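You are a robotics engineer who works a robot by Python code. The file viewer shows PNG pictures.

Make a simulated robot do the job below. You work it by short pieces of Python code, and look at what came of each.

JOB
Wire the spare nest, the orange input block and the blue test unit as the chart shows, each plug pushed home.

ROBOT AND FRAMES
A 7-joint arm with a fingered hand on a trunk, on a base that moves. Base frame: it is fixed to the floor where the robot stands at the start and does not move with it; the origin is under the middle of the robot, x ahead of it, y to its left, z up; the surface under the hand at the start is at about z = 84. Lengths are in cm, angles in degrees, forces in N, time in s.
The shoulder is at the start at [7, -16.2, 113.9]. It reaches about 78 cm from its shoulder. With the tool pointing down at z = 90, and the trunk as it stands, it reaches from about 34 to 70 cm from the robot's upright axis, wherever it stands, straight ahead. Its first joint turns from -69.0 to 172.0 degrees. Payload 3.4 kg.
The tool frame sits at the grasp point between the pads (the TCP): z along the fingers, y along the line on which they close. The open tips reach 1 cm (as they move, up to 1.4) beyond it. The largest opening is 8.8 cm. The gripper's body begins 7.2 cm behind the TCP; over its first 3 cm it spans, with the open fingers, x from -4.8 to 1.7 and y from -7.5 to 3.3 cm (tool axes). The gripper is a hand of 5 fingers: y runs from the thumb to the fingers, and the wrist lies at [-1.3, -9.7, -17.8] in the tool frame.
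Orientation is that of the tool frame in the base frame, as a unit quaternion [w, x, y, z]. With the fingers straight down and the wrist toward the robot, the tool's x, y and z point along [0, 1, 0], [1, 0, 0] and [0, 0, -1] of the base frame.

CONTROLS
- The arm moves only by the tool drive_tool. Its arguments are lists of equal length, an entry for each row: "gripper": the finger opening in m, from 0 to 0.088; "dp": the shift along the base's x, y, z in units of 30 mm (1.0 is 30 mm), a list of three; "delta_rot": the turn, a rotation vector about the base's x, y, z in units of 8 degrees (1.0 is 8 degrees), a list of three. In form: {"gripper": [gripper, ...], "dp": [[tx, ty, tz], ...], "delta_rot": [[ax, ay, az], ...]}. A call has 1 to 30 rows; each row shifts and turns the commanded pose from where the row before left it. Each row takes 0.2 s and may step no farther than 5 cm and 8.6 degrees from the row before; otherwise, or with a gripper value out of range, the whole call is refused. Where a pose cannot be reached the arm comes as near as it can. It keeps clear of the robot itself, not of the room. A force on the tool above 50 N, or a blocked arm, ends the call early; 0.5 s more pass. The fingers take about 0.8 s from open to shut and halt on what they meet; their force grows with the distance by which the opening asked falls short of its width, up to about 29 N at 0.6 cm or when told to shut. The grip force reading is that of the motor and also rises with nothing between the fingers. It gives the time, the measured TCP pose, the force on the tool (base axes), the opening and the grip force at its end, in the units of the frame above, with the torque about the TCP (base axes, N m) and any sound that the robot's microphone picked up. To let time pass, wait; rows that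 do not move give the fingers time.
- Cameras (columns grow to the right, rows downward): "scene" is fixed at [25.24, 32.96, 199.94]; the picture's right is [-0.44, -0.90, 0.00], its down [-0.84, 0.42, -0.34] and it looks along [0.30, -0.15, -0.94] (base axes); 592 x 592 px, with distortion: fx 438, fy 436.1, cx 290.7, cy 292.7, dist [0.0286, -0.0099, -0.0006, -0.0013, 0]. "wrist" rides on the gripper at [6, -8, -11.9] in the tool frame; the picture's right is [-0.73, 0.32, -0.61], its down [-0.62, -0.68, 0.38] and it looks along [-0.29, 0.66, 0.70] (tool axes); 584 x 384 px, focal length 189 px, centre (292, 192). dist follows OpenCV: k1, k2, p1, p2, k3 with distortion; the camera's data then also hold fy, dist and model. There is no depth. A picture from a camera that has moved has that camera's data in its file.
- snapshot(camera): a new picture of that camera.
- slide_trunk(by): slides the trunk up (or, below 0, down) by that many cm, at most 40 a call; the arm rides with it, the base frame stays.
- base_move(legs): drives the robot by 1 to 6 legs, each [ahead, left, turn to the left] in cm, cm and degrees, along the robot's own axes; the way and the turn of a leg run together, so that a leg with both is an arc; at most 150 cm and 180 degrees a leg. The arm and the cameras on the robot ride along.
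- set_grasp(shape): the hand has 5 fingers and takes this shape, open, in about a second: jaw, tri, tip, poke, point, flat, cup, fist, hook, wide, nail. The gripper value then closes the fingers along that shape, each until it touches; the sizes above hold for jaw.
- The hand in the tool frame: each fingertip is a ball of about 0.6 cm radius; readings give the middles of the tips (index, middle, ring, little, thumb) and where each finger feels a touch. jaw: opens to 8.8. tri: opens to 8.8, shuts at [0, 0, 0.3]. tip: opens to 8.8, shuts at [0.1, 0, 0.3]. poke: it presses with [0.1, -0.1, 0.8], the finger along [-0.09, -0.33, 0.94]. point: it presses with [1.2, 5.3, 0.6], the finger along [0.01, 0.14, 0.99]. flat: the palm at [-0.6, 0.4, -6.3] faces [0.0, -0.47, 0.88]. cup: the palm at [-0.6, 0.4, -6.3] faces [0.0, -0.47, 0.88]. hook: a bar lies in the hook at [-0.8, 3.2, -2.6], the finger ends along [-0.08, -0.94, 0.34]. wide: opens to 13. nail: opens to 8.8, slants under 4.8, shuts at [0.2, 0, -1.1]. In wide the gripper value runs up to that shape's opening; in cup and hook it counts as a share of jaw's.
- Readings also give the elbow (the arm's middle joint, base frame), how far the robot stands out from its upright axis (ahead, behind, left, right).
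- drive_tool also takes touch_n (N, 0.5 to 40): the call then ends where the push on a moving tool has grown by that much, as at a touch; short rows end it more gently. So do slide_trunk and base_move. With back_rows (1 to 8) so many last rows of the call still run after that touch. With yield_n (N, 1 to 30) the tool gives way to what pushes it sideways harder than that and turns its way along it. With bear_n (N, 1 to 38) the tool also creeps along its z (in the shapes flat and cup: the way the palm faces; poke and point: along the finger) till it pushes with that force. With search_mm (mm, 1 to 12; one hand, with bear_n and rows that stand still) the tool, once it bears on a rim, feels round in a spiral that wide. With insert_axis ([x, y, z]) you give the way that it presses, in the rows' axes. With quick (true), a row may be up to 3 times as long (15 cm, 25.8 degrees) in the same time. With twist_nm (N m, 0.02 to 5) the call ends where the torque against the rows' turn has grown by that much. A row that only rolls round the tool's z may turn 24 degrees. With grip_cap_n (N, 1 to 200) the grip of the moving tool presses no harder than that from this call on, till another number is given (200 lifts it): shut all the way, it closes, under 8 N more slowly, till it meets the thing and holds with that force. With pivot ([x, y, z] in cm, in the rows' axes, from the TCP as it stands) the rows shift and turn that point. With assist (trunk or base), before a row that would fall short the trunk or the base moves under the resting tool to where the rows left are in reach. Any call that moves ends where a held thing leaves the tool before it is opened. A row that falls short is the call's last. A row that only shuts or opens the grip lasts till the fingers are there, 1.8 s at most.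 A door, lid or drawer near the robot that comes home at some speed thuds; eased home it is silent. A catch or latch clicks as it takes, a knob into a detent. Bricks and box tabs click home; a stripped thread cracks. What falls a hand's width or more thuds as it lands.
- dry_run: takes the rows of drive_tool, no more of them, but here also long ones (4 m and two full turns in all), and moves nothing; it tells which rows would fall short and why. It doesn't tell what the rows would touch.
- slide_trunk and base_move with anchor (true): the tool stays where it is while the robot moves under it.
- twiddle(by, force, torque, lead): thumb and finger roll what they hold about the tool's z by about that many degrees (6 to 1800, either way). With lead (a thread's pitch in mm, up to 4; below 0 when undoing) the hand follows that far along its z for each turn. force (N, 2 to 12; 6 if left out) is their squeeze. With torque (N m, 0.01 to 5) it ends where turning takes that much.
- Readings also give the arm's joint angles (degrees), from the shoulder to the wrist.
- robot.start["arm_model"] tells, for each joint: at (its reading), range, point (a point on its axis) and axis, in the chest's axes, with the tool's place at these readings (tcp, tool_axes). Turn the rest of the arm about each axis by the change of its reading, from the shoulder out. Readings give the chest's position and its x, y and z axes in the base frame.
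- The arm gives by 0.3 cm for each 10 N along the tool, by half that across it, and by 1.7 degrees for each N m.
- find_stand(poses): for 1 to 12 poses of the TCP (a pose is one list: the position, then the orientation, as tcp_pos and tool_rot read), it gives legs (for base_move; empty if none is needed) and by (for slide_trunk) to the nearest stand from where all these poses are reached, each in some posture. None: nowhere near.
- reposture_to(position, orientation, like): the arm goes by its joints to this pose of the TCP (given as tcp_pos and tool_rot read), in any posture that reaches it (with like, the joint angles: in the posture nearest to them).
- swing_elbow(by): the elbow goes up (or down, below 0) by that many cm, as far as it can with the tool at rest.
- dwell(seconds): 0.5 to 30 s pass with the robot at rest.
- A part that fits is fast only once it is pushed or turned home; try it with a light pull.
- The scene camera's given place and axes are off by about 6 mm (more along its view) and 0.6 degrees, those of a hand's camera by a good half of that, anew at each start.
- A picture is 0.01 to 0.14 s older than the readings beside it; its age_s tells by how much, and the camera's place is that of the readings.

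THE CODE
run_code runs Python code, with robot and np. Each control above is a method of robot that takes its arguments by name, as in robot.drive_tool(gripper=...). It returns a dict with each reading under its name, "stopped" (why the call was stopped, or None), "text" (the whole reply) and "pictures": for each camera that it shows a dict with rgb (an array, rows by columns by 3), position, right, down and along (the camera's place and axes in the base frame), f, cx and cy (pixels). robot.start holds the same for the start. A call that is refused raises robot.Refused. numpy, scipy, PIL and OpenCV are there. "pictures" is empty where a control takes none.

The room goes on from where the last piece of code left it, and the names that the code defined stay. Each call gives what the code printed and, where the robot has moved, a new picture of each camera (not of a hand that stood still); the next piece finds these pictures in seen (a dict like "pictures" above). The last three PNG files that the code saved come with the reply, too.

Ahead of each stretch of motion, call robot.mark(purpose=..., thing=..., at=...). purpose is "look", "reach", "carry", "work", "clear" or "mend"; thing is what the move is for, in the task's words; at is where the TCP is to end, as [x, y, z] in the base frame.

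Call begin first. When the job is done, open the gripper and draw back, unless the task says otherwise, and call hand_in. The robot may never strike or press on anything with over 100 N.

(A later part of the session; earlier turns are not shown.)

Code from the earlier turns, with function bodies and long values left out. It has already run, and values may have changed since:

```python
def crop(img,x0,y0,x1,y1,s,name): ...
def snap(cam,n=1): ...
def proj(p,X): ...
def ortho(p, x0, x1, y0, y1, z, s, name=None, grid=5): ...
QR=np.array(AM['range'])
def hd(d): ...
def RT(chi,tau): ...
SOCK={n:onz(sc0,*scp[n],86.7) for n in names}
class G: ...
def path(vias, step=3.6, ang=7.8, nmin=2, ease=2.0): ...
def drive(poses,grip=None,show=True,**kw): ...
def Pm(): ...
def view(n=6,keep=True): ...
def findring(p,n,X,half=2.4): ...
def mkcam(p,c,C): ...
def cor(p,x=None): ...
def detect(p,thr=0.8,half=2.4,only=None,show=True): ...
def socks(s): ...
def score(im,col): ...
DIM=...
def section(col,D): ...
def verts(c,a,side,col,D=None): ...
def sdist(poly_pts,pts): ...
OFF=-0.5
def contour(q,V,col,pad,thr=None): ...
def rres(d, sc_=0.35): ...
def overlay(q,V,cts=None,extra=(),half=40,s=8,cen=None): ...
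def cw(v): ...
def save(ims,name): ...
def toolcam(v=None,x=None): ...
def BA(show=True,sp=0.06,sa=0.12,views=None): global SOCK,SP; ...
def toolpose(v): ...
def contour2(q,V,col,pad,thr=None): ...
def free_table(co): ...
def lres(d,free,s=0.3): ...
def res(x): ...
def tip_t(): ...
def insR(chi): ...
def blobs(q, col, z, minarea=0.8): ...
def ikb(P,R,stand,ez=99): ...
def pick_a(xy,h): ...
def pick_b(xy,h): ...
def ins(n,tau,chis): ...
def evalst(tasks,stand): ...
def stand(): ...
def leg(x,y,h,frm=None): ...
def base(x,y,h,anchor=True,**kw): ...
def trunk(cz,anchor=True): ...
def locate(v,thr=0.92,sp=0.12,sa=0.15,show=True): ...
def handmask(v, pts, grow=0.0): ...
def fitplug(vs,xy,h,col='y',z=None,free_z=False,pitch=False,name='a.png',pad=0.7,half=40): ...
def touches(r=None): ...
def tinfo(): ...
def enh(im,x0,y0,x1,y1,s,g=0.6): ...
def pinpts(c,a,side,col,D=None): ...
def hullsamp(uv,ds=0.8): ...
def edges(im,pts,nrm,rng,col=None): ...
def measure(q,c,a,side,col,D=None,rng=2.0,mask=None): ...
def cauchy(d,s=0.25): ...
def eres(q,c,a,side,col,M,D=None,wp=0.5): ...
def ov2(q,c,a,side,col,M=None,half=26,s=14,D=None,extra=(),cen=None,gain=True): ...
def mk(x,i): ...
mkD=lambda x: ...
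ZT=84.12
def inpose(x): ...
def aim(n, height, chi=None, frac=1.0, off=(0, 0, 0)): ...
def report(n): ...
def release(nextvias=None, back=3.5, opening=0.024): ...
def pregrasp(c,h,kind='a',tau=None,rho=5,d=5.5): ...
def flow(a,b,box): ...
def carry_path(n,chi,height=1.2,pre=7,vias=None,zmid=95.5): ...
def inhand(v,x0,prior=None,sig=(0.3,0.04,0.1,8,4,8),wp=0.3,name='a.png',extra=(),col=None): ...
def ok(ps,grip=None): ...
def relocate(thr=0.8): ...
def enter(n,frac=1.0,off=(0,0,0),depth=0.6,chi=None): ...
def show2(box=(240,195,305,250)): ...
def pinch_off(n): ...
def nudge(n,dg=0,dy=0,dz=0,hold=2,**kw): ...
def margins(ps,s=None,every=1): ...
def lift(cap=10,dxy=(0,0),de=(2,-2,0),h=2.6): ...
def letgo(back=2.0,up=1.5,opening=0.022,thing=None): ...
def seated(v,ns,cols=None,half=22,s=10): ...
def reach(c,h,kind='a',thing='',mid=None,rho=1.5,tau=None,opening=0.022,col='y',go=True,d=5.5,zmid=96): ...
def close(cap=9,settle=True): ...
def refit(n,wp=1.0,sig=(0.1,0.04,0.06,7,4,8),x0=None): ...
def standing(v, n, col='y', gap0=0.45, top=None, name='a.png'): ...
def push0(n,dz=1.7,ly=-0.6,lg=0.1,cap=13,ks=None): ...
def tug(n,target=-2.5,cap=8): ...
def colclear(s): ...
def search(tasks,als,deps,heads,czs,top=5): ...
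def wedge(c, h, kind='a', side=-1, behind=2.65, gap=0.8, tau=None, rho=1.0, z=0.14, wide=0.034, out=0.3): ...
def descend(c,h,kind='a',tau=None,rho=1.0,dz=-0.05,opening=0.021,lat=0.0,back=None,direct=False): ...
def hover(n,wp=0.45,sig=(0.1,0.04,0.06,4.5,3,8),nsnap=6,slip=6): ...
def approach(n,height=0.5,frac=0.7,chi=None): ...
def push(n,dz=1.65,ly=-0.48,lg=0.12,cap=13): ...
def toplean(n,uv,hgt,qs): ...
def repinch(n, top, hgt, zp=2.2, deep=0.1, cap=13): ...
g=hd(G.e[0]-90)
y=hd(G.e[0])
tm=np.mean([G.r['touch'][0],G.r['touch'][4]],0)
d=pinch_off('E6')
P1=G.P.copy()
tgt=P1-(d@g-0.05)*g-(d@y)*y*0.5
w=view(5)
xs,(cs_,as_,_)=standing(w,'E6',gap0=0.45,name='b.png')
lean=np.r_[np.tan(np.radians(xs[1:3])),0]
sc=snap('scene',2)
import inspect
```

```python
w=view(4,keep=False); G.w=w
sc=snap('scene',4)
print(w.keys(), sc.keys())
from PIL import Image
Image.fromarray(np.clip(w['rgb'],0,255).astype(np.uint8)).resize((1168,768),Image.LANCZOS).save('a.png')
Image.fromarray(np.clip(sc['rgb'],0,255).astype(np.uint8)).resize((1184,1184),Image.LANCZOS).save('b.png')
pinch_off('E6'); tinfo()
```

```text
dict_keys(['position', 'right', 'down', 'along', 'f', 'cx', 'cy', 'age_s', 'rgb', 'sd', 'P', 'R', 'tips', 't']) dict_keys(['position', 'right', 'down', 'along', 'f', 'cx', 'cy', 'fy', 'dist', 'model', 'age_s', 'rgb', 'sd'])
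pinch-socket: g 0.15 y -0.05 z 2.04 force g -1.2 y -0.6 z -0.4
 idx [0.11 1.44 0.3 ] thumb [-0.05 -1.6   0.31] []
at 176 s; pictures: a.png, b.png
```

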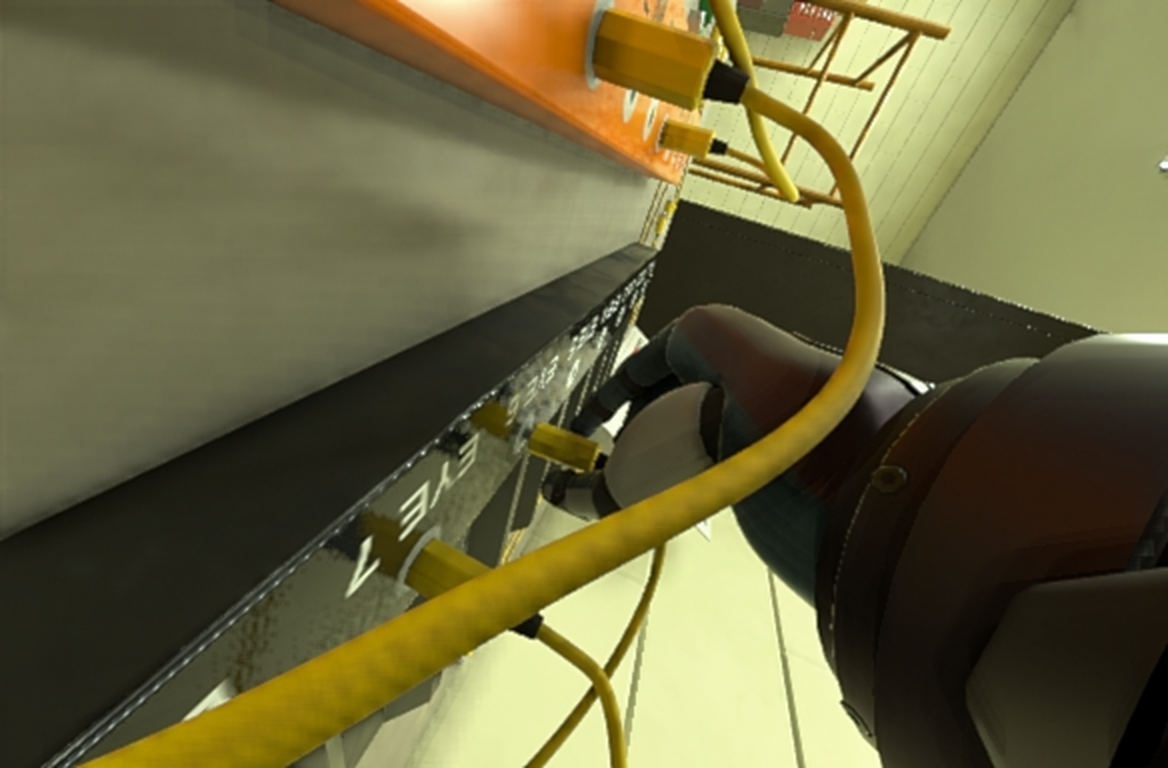

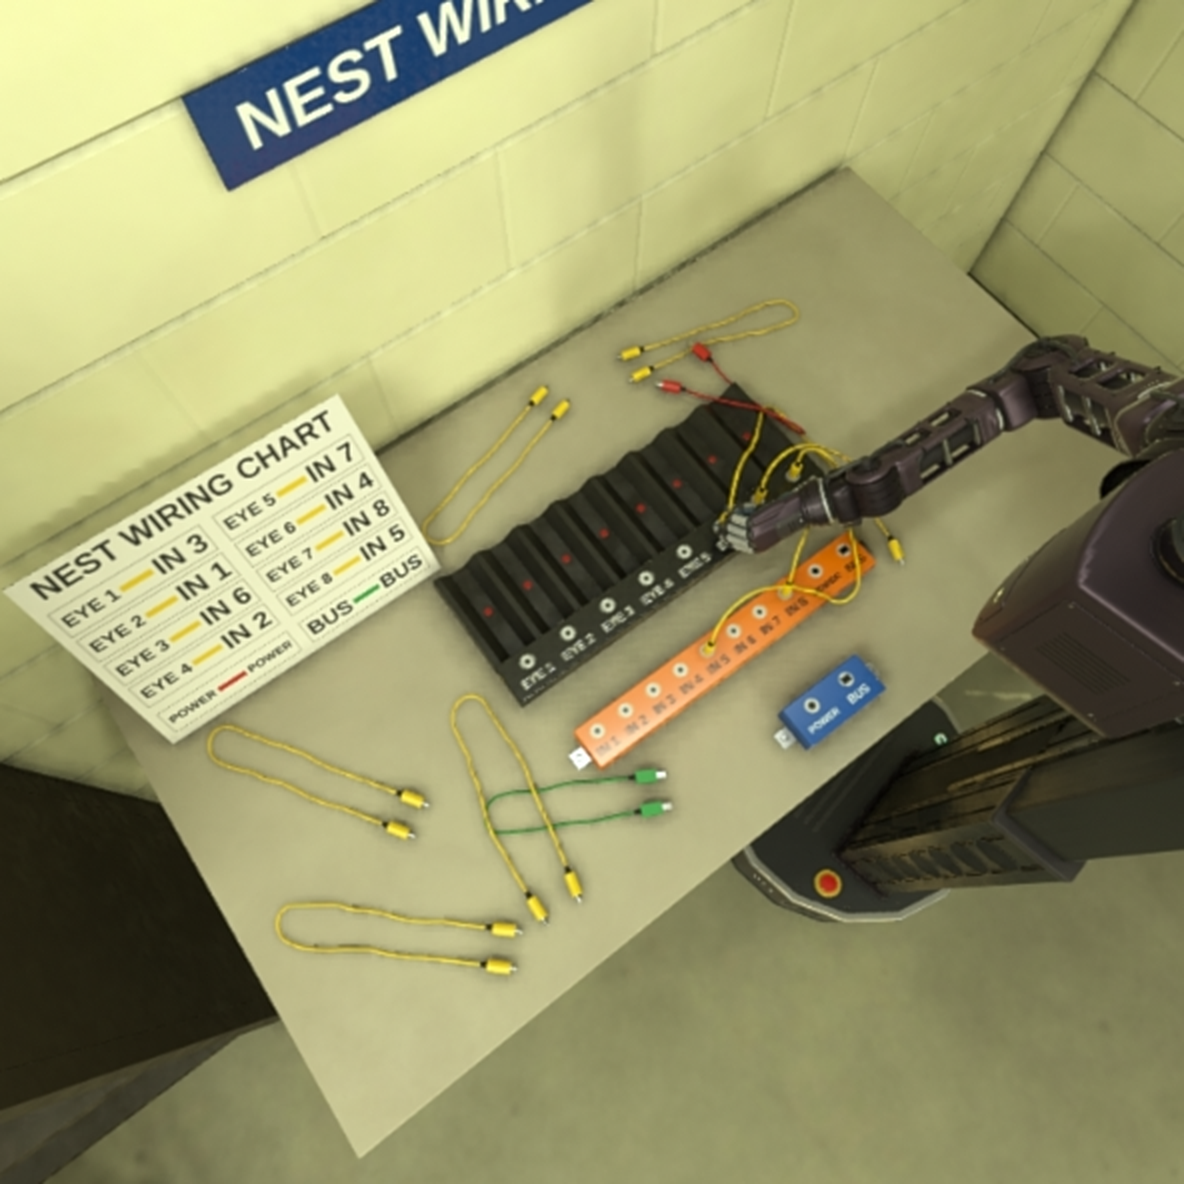

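```python
robot.mark(purpose='mend',thing='yellow plug in EYE 6',at=[61.5,-7.1,89.8])
g=hd(G.e[0]-90); P1=G.P.copy(); tgt=P1-0.35*g+[0,0,0.08]
r=drive([((P1+tgt)/2,G.R),(tgt,G.R),(tgt,G.R),(tgt,G.R)],[0.018,0.018,0.018,0.0],grip_cap_n=13); tinfo(); pinch_off('E6')
w=view(3,keep=False); G.w2=w
sc=snap('scene',4)
crop(w['rgb'],240,180,340,270,10,'a.png') if False else None
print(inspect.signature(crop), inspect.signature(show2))
print(r['text'])
show2()
```

```text
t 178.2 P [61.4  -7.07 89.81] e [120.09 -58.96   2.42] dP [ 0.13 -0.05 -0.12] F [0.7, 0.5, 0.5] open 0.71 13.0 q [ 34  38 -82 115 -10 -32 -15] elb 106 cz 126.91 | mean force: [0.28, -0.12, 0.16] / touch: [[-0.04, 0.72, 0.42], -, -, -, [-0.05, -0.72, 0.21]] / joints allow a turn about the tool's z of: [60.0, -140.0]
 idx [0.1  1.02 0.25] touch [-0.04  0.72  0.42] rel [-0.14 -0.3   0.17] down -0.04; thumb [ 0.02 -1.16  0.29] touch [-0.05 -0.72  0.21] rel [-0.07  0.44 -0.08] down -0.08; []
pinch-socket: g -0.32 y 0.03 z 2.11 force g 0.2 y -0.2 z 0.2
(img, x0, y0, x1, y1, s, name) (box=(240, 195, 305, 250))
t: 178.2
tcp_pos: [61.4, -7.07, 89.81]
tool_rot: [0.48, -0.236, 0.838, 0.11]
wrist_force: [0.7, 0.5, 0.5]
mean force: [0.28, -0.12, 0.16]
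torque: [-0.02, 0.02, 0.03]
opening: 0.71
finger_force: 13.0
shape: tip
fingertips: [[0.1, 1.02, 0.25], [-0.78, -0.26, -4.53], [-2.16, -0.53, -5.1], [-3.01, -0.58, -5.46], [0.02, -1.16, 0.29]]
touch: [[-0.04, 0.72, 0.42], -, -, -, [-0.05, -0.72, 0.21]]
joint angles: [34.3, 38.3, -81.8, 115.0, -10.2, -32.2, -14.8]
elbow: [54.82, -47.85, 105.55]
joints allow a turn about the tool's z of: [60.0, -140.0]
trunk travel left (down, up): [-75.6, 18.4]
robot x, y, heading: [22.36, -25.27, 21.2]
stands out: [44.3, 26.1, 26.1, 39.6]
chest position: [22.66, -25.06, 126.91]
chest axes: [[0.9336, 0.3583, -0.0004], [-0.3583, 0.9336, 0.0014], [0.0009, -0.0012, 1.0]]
at 178 s; pictures: scene, wrist, b.png
```

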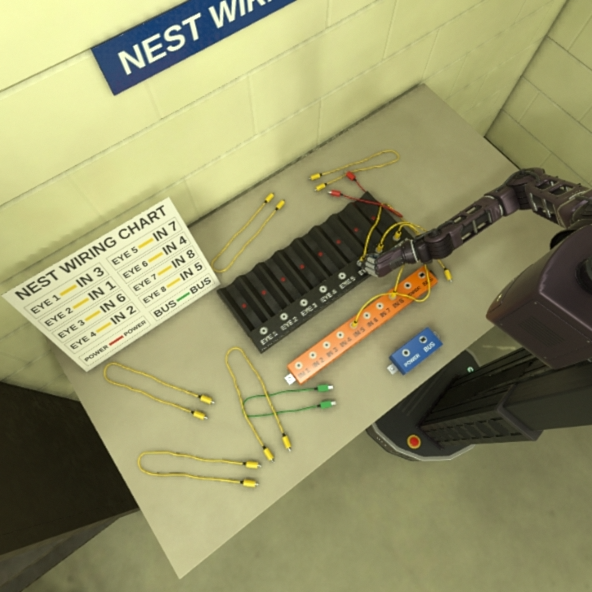

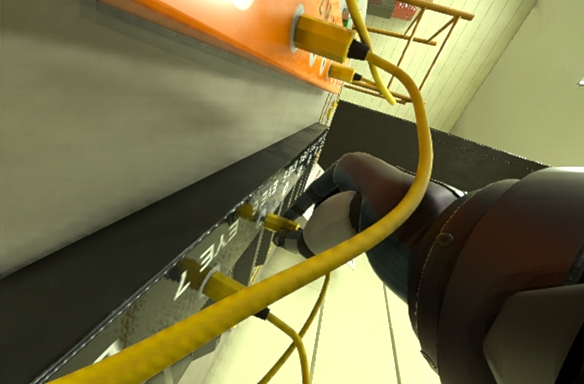

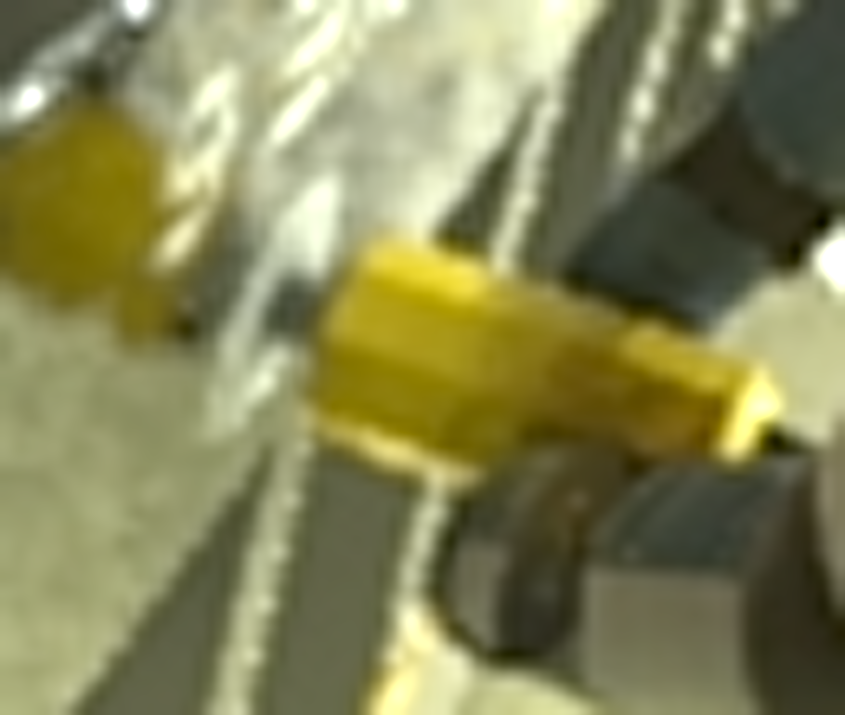

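```python
robot.mark(purpose='work',thing='yellow plug in EYE 6',at=[61.7,-6.9,89.2])
nudge('E6',dg=0.3,dy=-0.05,dz=-0.12,hold=2)
sc=snap('scene',6); qs=cor(sc)
u=proj(qs,SOCK['E6']+[0,0,3.6]); print(u, OFF)
crop(sc['rgb'],int(u[0])-15,int(u[1])-15,int(u[0])+15,int(u[1])+15,24,'a.png')
show2()
w=G.w2; locate(w,thr=0.86); 
x,_=standing(w,'E6',name='c.png')
```

```text
t 179.7 P [61.82 -6.9  89.88] e [120.09 -58.96   2.42] dP [0.27 0.01 0.07] F [-1.5, 0.3, 1.1] open 0.77 12.7 q [ 35  38 -82 114 -10 -32 -15] elb 106 cz 126.92 | mean force: [-0.96, -0.01, 0.73] / touch: [[0.11, 0.79, 0.41], -, -, -, [0.0, -0.73, 0.13]] / joints allow a turn about the tool's z of: [70.0, -140.0]
 idx [0.1  1.02 0.25] touch [0.11 0.79 0.41] rel [ 0.01 -0.23  0.16] down 0.08; thumb [ 0.   -1.03  0.25] touch [ 0.   -0.73  0.13] rel [ 0.    0.3  -0.12] down -0.05; []
pinch-socket: g 0.12 y 0.03 z 2.19 force g -0.8 y 0.5 z 0.7
[362.63 257.56] -0.5
located by 0 rms 0.00 dx [0. 0. 0. 0. 0. 0.] true-cmd [ 0.02 -0.   -0.04] [-0.05 -0.04 -0.18] true-read [-0.24 -0.02 -0.11]
gap 0.33 lean x -4.1 y -5.7 roll 8.9 [-0.05  0.01] [0.05 1.75 3.34 9.78]
at 180 s; pictures: scene, wrist, a.png, b.png, c.png
```

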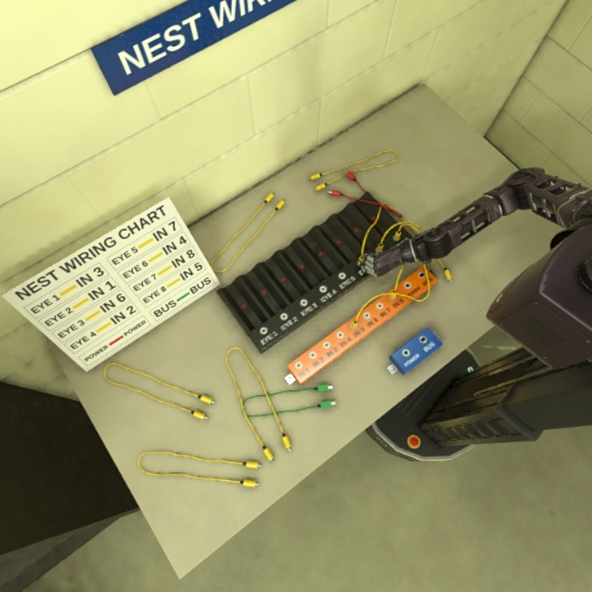

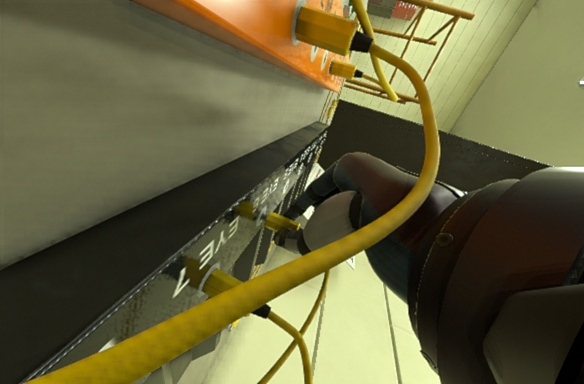

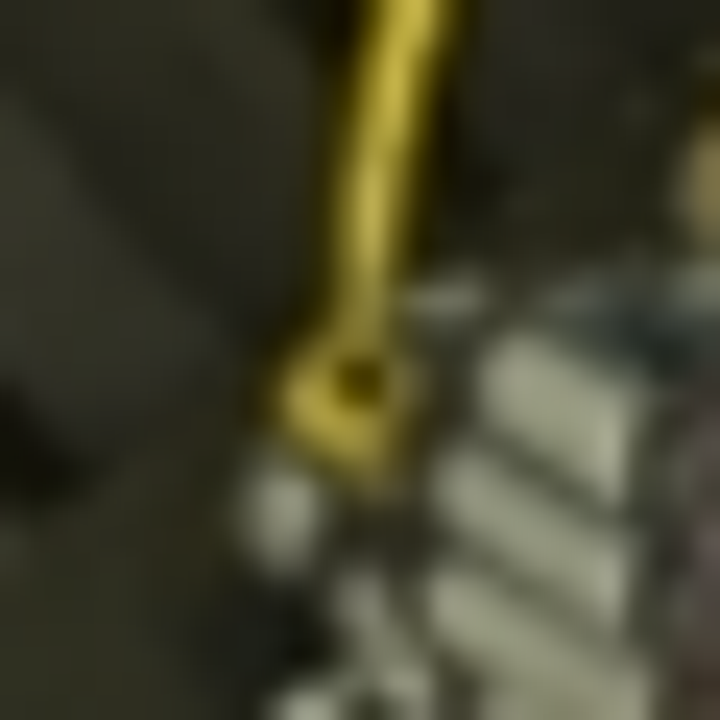

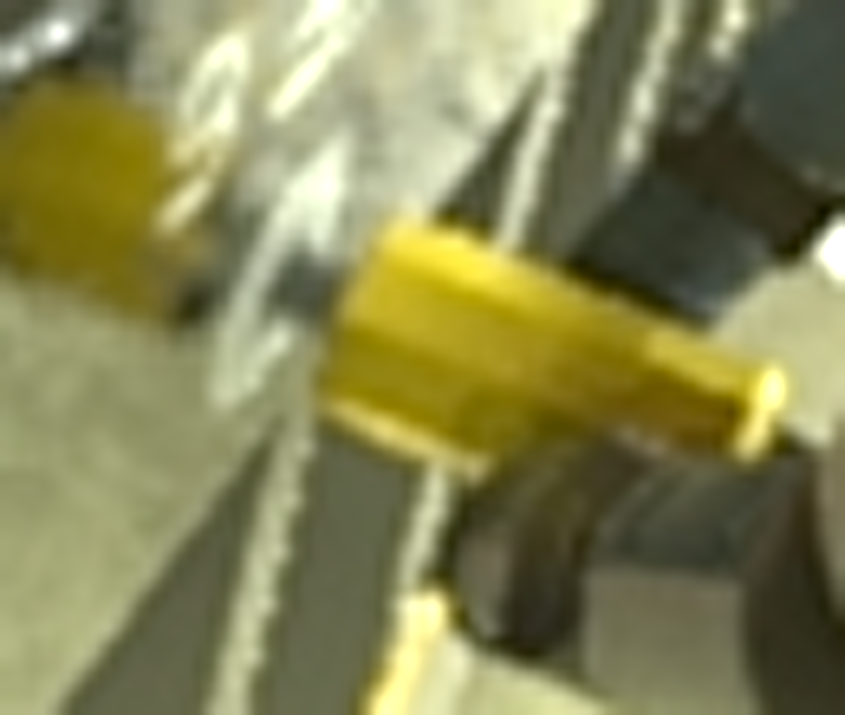

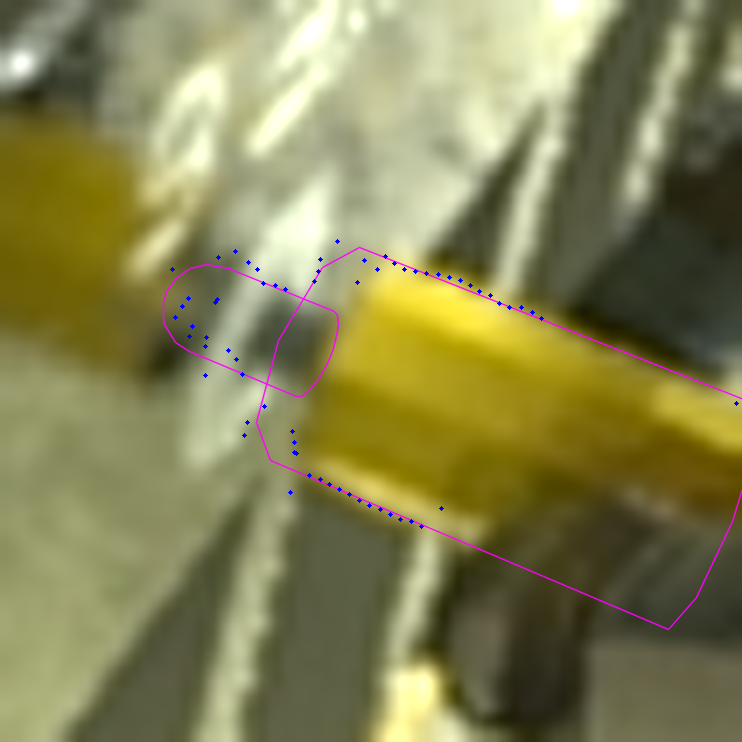

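```python
toplean('E6',(361.5,257.4),3.5,qs)
r=push0('E6',dz=1.3,ly=-0.45,lg=-0.05,cap=13); print(G.snap)
show2()
sc=snap('scene',6); qs=cor(sc)
crop(sc['rgb'],int(u[0])-15,int(u[1])-15,int(u[0])+15,int(u[1])+15,24,'a.png')
```

```text
E6 top offset [0.02 0.17] g 0.10 y 0.14 deg [1.57 2.05]
t 181.6 P [61.71 -7.12 88.98] e [120.26 -59.18   2.17] dP [-0.03  0.21  0.47] F [-2.5, 1.7, 12.8] open 0.87 13.4 q [ 33  38 -81 112 -12 -29 -14] elb 105 cz 126.98 | touch: [[-0.05, 0.95, 0.37], -, -, -, [-0.22, -0.5, 0.18]] / joints allow a turn about the tool's z of: [70.0, -140.0] / heard: snap
 idx [0.04 1.1  0.37] touch [-0.05  0.95  0.37] rel [-0.09 -0.15  0.  ] down -0.08; thumb [-0.17 -0.97  0.21] touch [-0.22 -0.5   0.18] rel [-0.05  0.47 -0.03] down -0.04; []
pinch-socket: g 0.00 y -0.03 z 1.37 force g -1.3 y 2.7 z 12.8
True
at 182 s; pictures: scene, wrist, b.png, a.png
```

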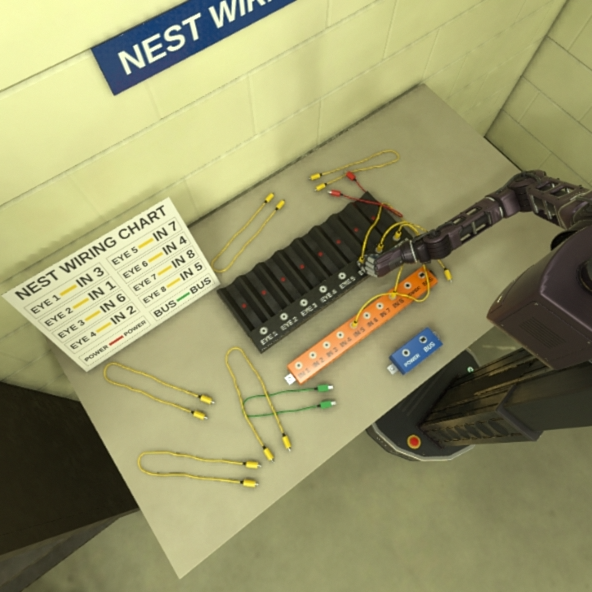

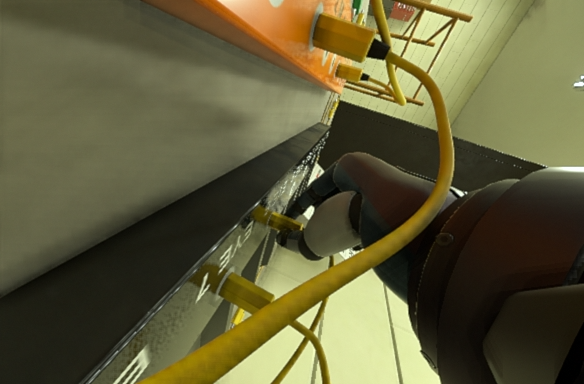

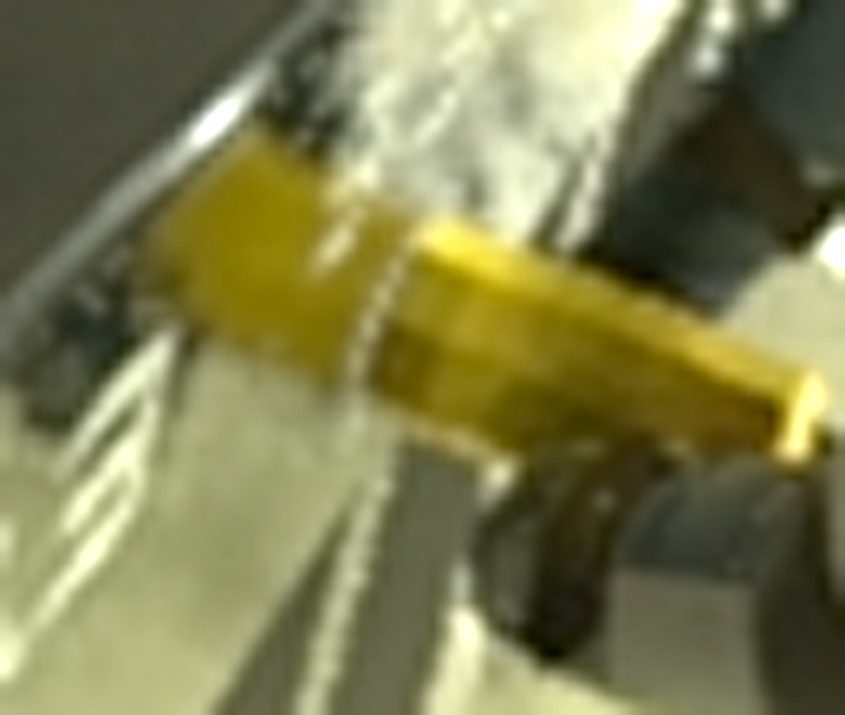

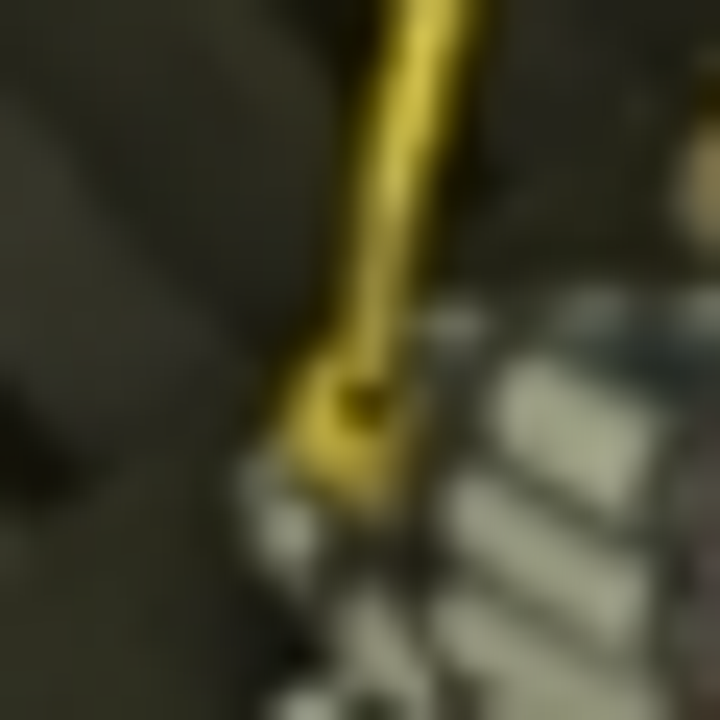

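```python
tug('E6')
sc=snap('scene',8); qs=cor(sc)
crop(sc['rgb'],300,140,480,320,6,'a.png'); show2()
```

```text
t 182.8 P [61.78 -7.08 89.38] e [120.14 -58.67   2.5 ] dP [ 0.17  0.03 -0.22] F [-2.3, 0.7, 1.2] open 0.77 7.9 q [ 34  38 -82 114 -10 -31 -15] elb 106 cz 127.01 | mean force: [-1.89, 1.17, 0.13] / touch: [[0.18, 0.81, 0.41], -, -, -, [0.15, -0.66, 0.23]] / joints allow a turn about the tool's z of: [70.0, -140.0]
pinch-socket: g 0.00 y -0.05 z 1.62 force g -1.0 y 2.0 z 0.1
at 183 s; pictures: scene, wrist, a.png, b.png
```

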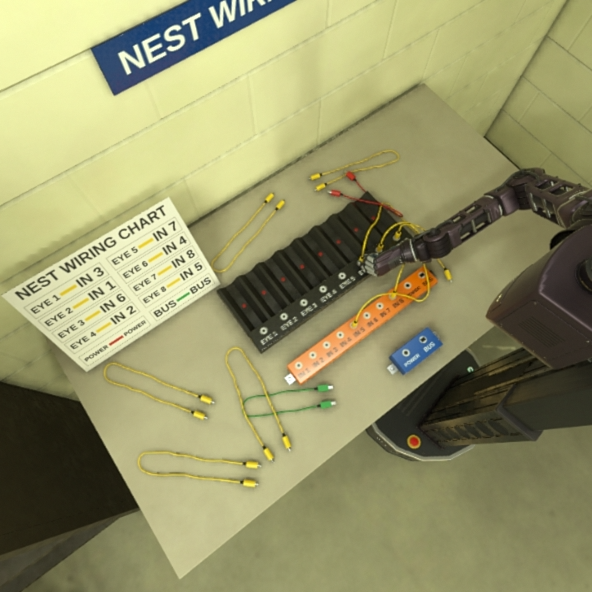

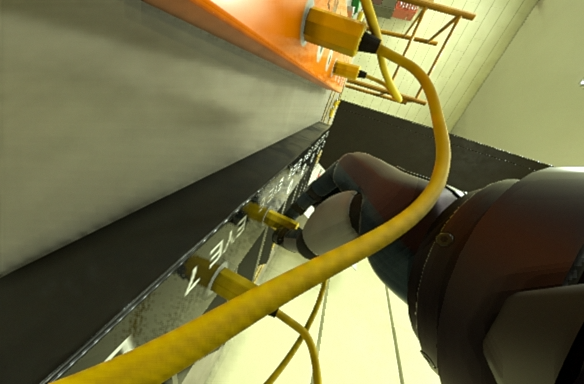

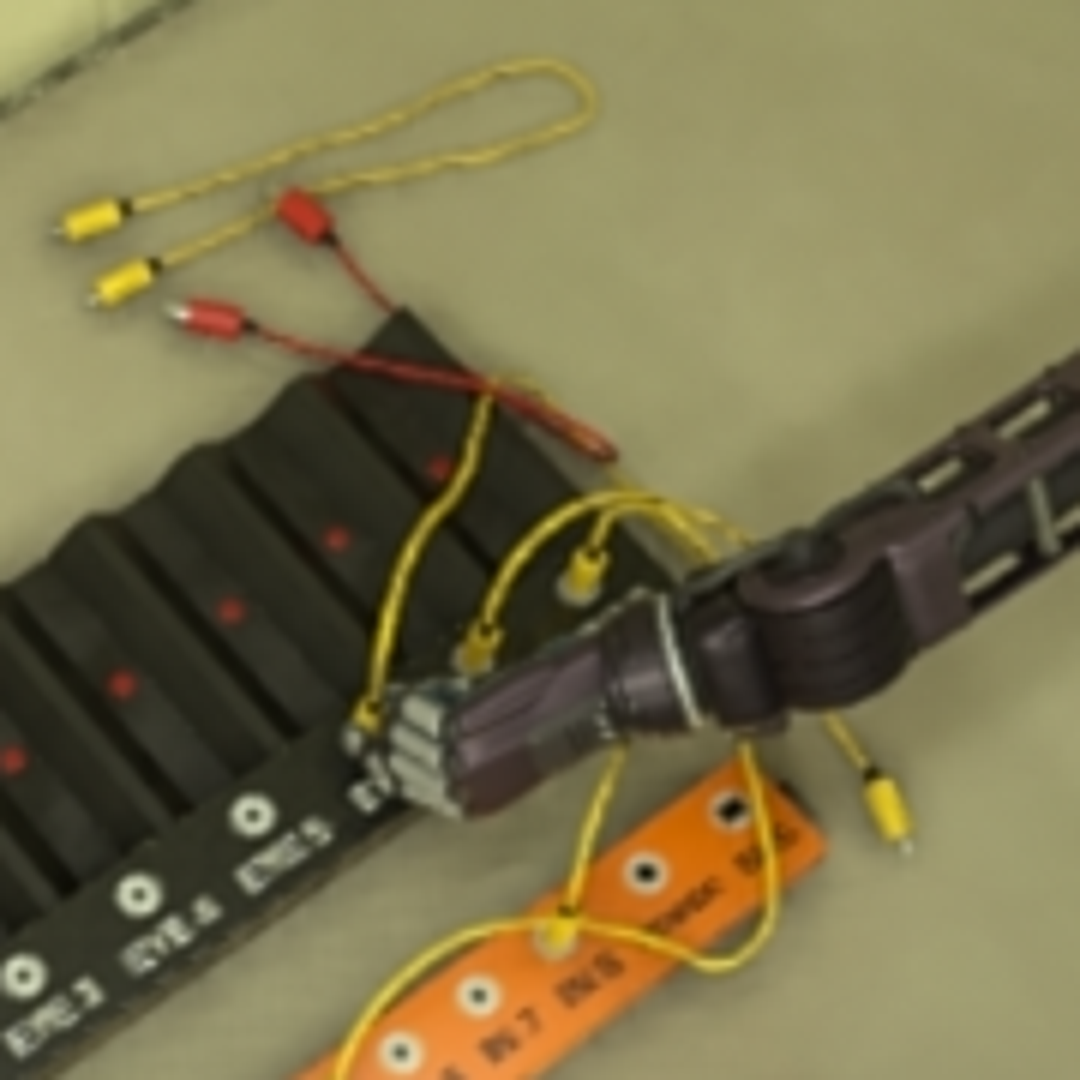

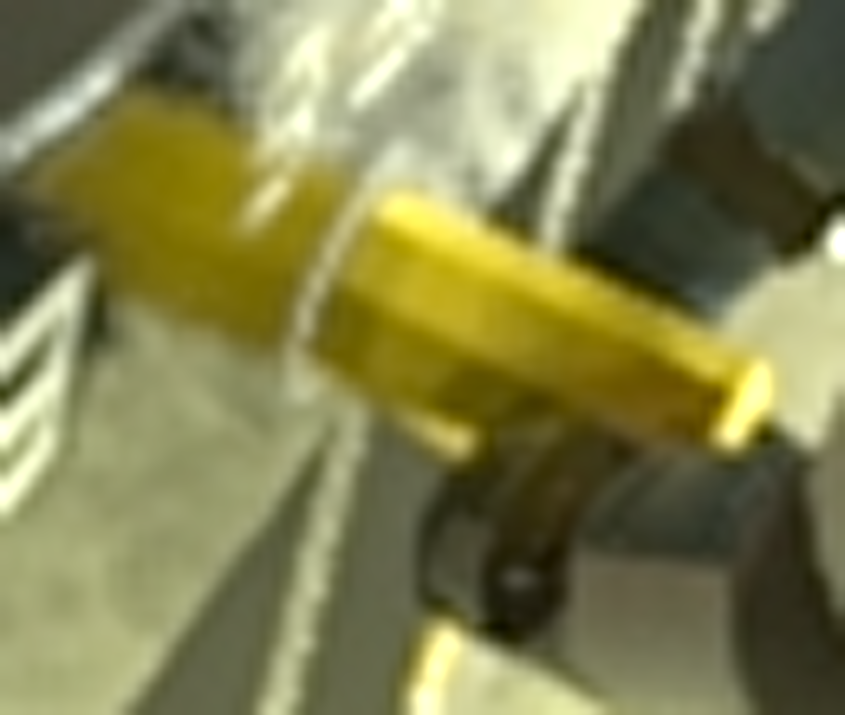

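```python
sc=snap('scene',10); qs=cor(sc)
ortho(qs,40,105,-45,5,ZT+0.7,16,'a.png')
for col in 'ry': print(col,[(np.round(c,1).tolist(),round(h),round(a,1)) for c,h,a in blobs(qs,col,ZT+0.7)])
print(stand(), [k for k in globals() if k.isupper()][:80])
```

```text
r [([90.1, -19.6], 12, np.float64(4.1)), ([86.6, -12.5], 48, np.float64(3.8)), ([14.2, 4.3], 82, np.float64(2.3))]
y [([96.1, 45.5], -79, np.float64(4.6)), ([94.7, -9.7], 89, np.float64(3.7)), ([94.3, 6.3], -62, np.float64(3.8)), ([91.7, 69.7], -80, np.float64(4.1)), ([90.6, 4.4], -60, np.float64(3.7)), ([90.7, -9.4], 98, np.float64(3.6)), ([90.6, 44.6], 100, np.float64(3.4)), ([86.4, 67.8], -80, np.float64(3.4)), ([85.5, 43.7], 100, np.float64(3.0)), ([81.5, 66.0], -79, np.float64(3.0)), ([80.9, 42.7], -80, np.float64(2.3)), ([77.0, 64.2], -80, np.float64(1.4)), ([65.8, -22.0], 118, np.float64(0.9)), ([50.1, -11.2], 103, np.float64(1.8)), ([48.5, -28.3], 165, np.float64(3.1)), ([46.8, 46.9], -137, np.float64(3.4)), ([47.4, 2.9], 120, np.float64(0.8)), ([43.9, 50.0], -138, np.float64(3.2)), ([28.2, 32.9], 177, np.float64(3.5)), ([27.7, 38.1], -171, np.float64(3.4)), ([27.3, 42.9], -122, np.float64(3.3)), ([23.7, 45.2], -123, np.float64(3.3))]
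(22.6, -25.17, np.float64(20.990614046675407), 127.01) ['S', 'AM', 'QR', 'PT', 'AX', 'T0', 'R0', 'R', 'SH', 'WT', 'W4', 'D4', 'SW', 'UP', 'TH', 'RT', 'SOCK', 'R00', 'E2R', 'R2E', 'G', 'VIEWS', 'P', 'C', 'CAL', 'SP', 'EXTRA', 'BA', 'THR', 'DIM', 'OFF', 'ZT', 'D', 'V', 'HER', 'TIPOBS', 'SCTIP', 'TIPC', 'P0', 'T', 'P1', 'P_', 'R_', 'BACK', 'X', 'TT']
at 183 s; pictures: a.png
```

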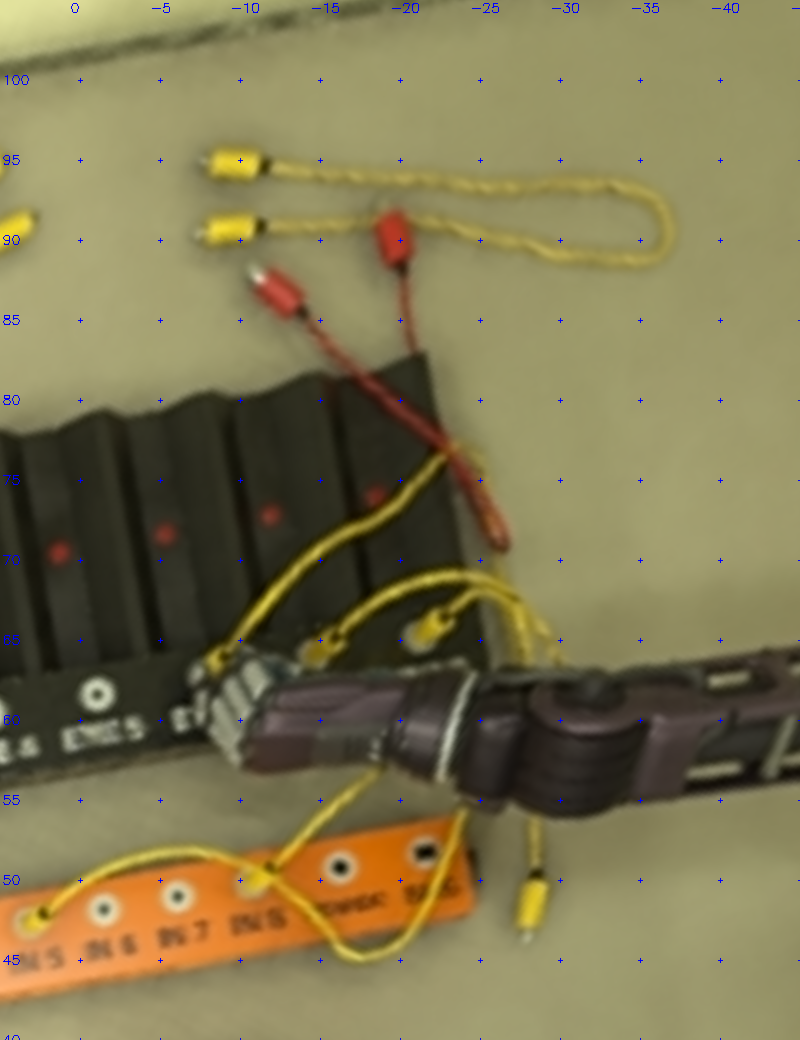

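```python
s=stand()
A=np.array([86.3,-12.3,85.3])
print('pick A a',[(t,int(ikb(A,RT(48-90,t),s)[0])) for t in (25,33,41)])
print('pick A b',[(t,int(ikb(A,RT(48+90,t),s)[0])) for t in (-35,-45,-50)])
for t in(-55,45):
    print('OP',t,[(c,int(ikb(SOCK['OP']+[0,0,2],RT(c,t),s)[0])) for c in range(-180,180,20)])
ta={'A':[(A,RT(-42,35))],'OP':ins('OP',-52,range(80,150,10))}
tb={'A':[(A,RT(138,-45))],'OP':ins('OP',45,range(-140,60,20))}
search(ta,range(-60,0,8),[-4,0,4,8,14],range(-20,70,15),[112,118,124,130])
print()
search(tb,range(-60,0,8),[-4,0,4,8,14],range(-20,70,15),[112,118,124,130])
print(QR)
```

```text
pick A a [(25, 20), (33, 18), (41, 25)]
pick A b [(-35, -13), (-45, -8), (-50, -7)]
OP -55 [(-180, 22), (-160, 9), (-140, 8), (-120, 5), (-100, -11), (-80, -90), (-60, -90), (-40, -90), (-20, -90), (0, -90), (20, -90), (40, -51), (60, -35), (80, 16), (100, 12), (120, 11), (140, 16), (160, 23)]
OP 45 [(-180, -90), (-160, -90), (-140, -90), (-120, -90), (-100, -90), (-80, -90), (-60, -57), (-40, -39), (-20, 13), (0, 10), (20, 12), (40, 18), (60, 27), (80, 37), (100, 33), (120, 22), (140, 12), (160, -5)]
[ 32.  -4.   8.  40. 130.] [ 16.3  -5.3  40.  130. ] {'A': 40, 'OP': 32}
[ 30.  -4.  14.  40. 130.] [ 10.4  -6.4  40.  130. ] {'A': 29, 'OP': 32}
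[ 29.  -4.   8.  25. 130.] [ 16.3  -5.3  25.  130. ] {'A': 41, 'OP': 29}
[ 29.  -4.   4.  40. 130.] [ 20.3  -4.6  40.  130. ] {'A': 36, 'OP': 29}
[ 29. -12.  14.  40. 130.] [ 11.8 -14.2  40.  130. ] {'A': 33, 'OP': 28}

[ 17. -28.   4.  40. 130.] [ 24.4 -28.3  40.  130. ] {'A': 17, 'OP': 18}
[ 12. -28.   0.  10. 124.] [ 28.4 -27.6  10.  124. ] {'A': 22, 'OP': 11}
[ 12. -20.   8.  55. 124.] [ 19.1 -21.1  55.  124. ] {'A': 12, 'OP': 11}
[ 11. -12.   4.  40. 124.] [ 21.6 -12.5  40.  124. ] {'A': 11, 'OP': 13}
[ 11. -12.   0.  10. 124.] [ 25.6 -11.8  10.  124. ] {'A': 11, 'OP': 11}
[[ -66.  170.]
 [ -23.  147.]
 [-147.  147.]
 [   2.  144.]
 [-164.  164.]
 [ -81.   81.]
 [-172.  172.]]
at 183 s; pictures: none, as the robot has not moved
```

```python
tug('E6',target=-3.0)
r=letgo(back=2.0,up=2.0,thing='yellow plug in EYE 6')
w=view(3,keep=False); locate(w,thr=0.86); save(seated(w,['E6','E7']),'a.png')
Pp,ep=pregrasp(np.array([86.3,-12.3,85.3]),48,'a',35,1.0,6.5); print(Pp,ep,G.e)
ps=path([(G.P+[0,-1,7],G.e+[-6,10,0]),(np.array([70,-14,104.]),np.array([50,-10,1.])),(Pp+[-3,-2,5],ep+[18,-8,0]),(Pp,ep)])
print(margins(ps,every=2).round()); ok(ps,0.024)
```

```text
t 185.0 P [61.68 -6.99 89.78] e [120.14 -58.67   2.5 ] dP [ 0.16 -0.03 -0.05] F [0.3, -0.4, -3.4] open 0.74 8.1 q [ 34  38 -82 114 -10 -32 -15] elb 106 cz 126.99 | mean force: [-0.36, -0.46, -1.05] / touch: [[0.14, 0.75, 0.3], -, -, -, [0.21, -0.77, 0.29]] / joints allow a turn about the tool's z of: [60.0, -140.0]
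pinch-socket: g -0.02 y -0.07 z 2.00 force g -0.5 y -0.2 z -1.1
t 187.9 P [60.06 -7.81 92.84] e [120.15 -58.82   2.54] dP [ 0.04 -0.03 -0.02] F [0.2, -0.8, -0.3] open 2.1 0.1 q [ 36  40 -82 123  -8 -38 -16] elb 107 cz 126.87 | joints allow a turn about the tool's z of: [60.0, -140.0]
located by 1 rms 0.00 dx [-0.01  0.01 -0.   -0.01 -0.   -0.  ] true-cmd [ 0.04 -0.03 -0.08] [-0.07  0.06 -0.13] true-read [ 0.01  0.   -0.07]
[ 83.62 -15.47  90.83] [-42.  35.   1.] [120.2  -58.84   2.45]
[18.  8.  7.  9. 14. 18. 23. 26. 24. 24. 23. 20. 13.  9.]
27 rows: every row is in reach
at 188 s; pictures: scene, wrist, a.png
```

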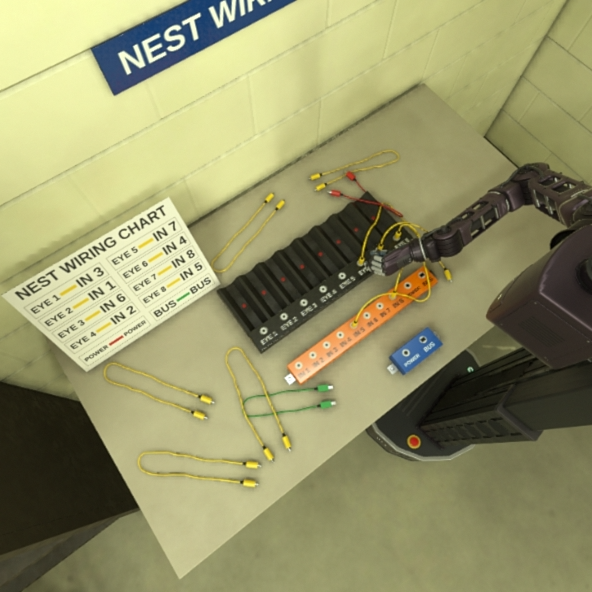

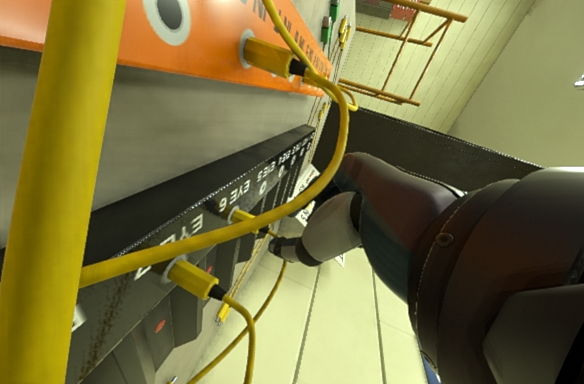

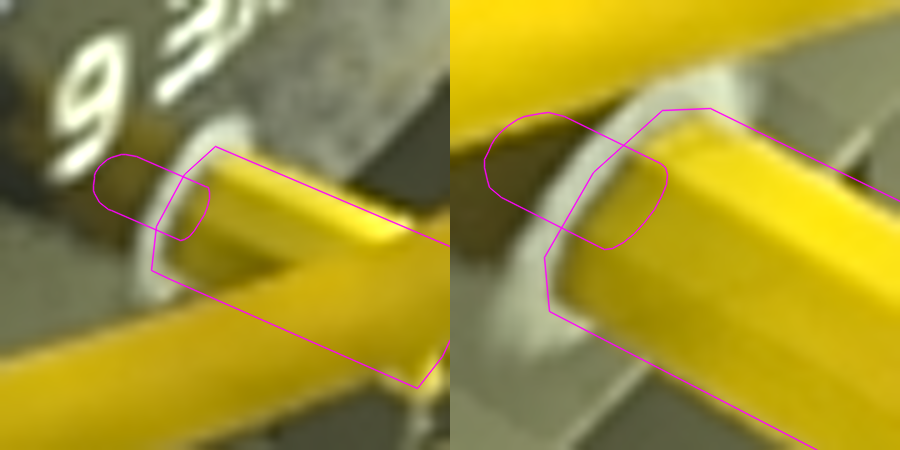

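```python
G.col='r'; G.thing='red POWER plug'
robot.mark(purpose='reach',thing=G.thing,at=[86.3,-12.3,85.3])
r=drive(ps,0.024)
w=view(6); G.w=w; locate(w)
sc2=snap('scene',6)
q=cw(w); u=proj(q,np.array([86.3,-12.3,85.0])); print(u)
crop(w['rgb'],int(u[0])-50,int(u[1])-50,int(u[0])+50,int(u[1])+50,9,'a.png')
crop(sc2['rgb'],300,140,480,320,6,'b.png')
```

```text
t 194.1 P [ 83.76 -15.31  90.73] e [-41.76  34.62   1.36] dP [ 0.14  0.16 -0.1 ] F [0.4, 0.1, -0.3] open 2.1 0.1 q [ 54  31 -80  87  11 -76 142] elb 111 cz 126.93 | joints allow a turn about the tool's z of: [50.0, -90.0]
located by 0 rms 0.00 dx [0. 0. 0. 0. 0. 0.] true-cmd [ 0.09 -0.02  0.05] [ 0.1  -0.24  0.49] true-read [-0.05 -0.18  0.15]
[249.21 242.82]
at 194 s; pictures: scene, wrist, a.png, b.png
```

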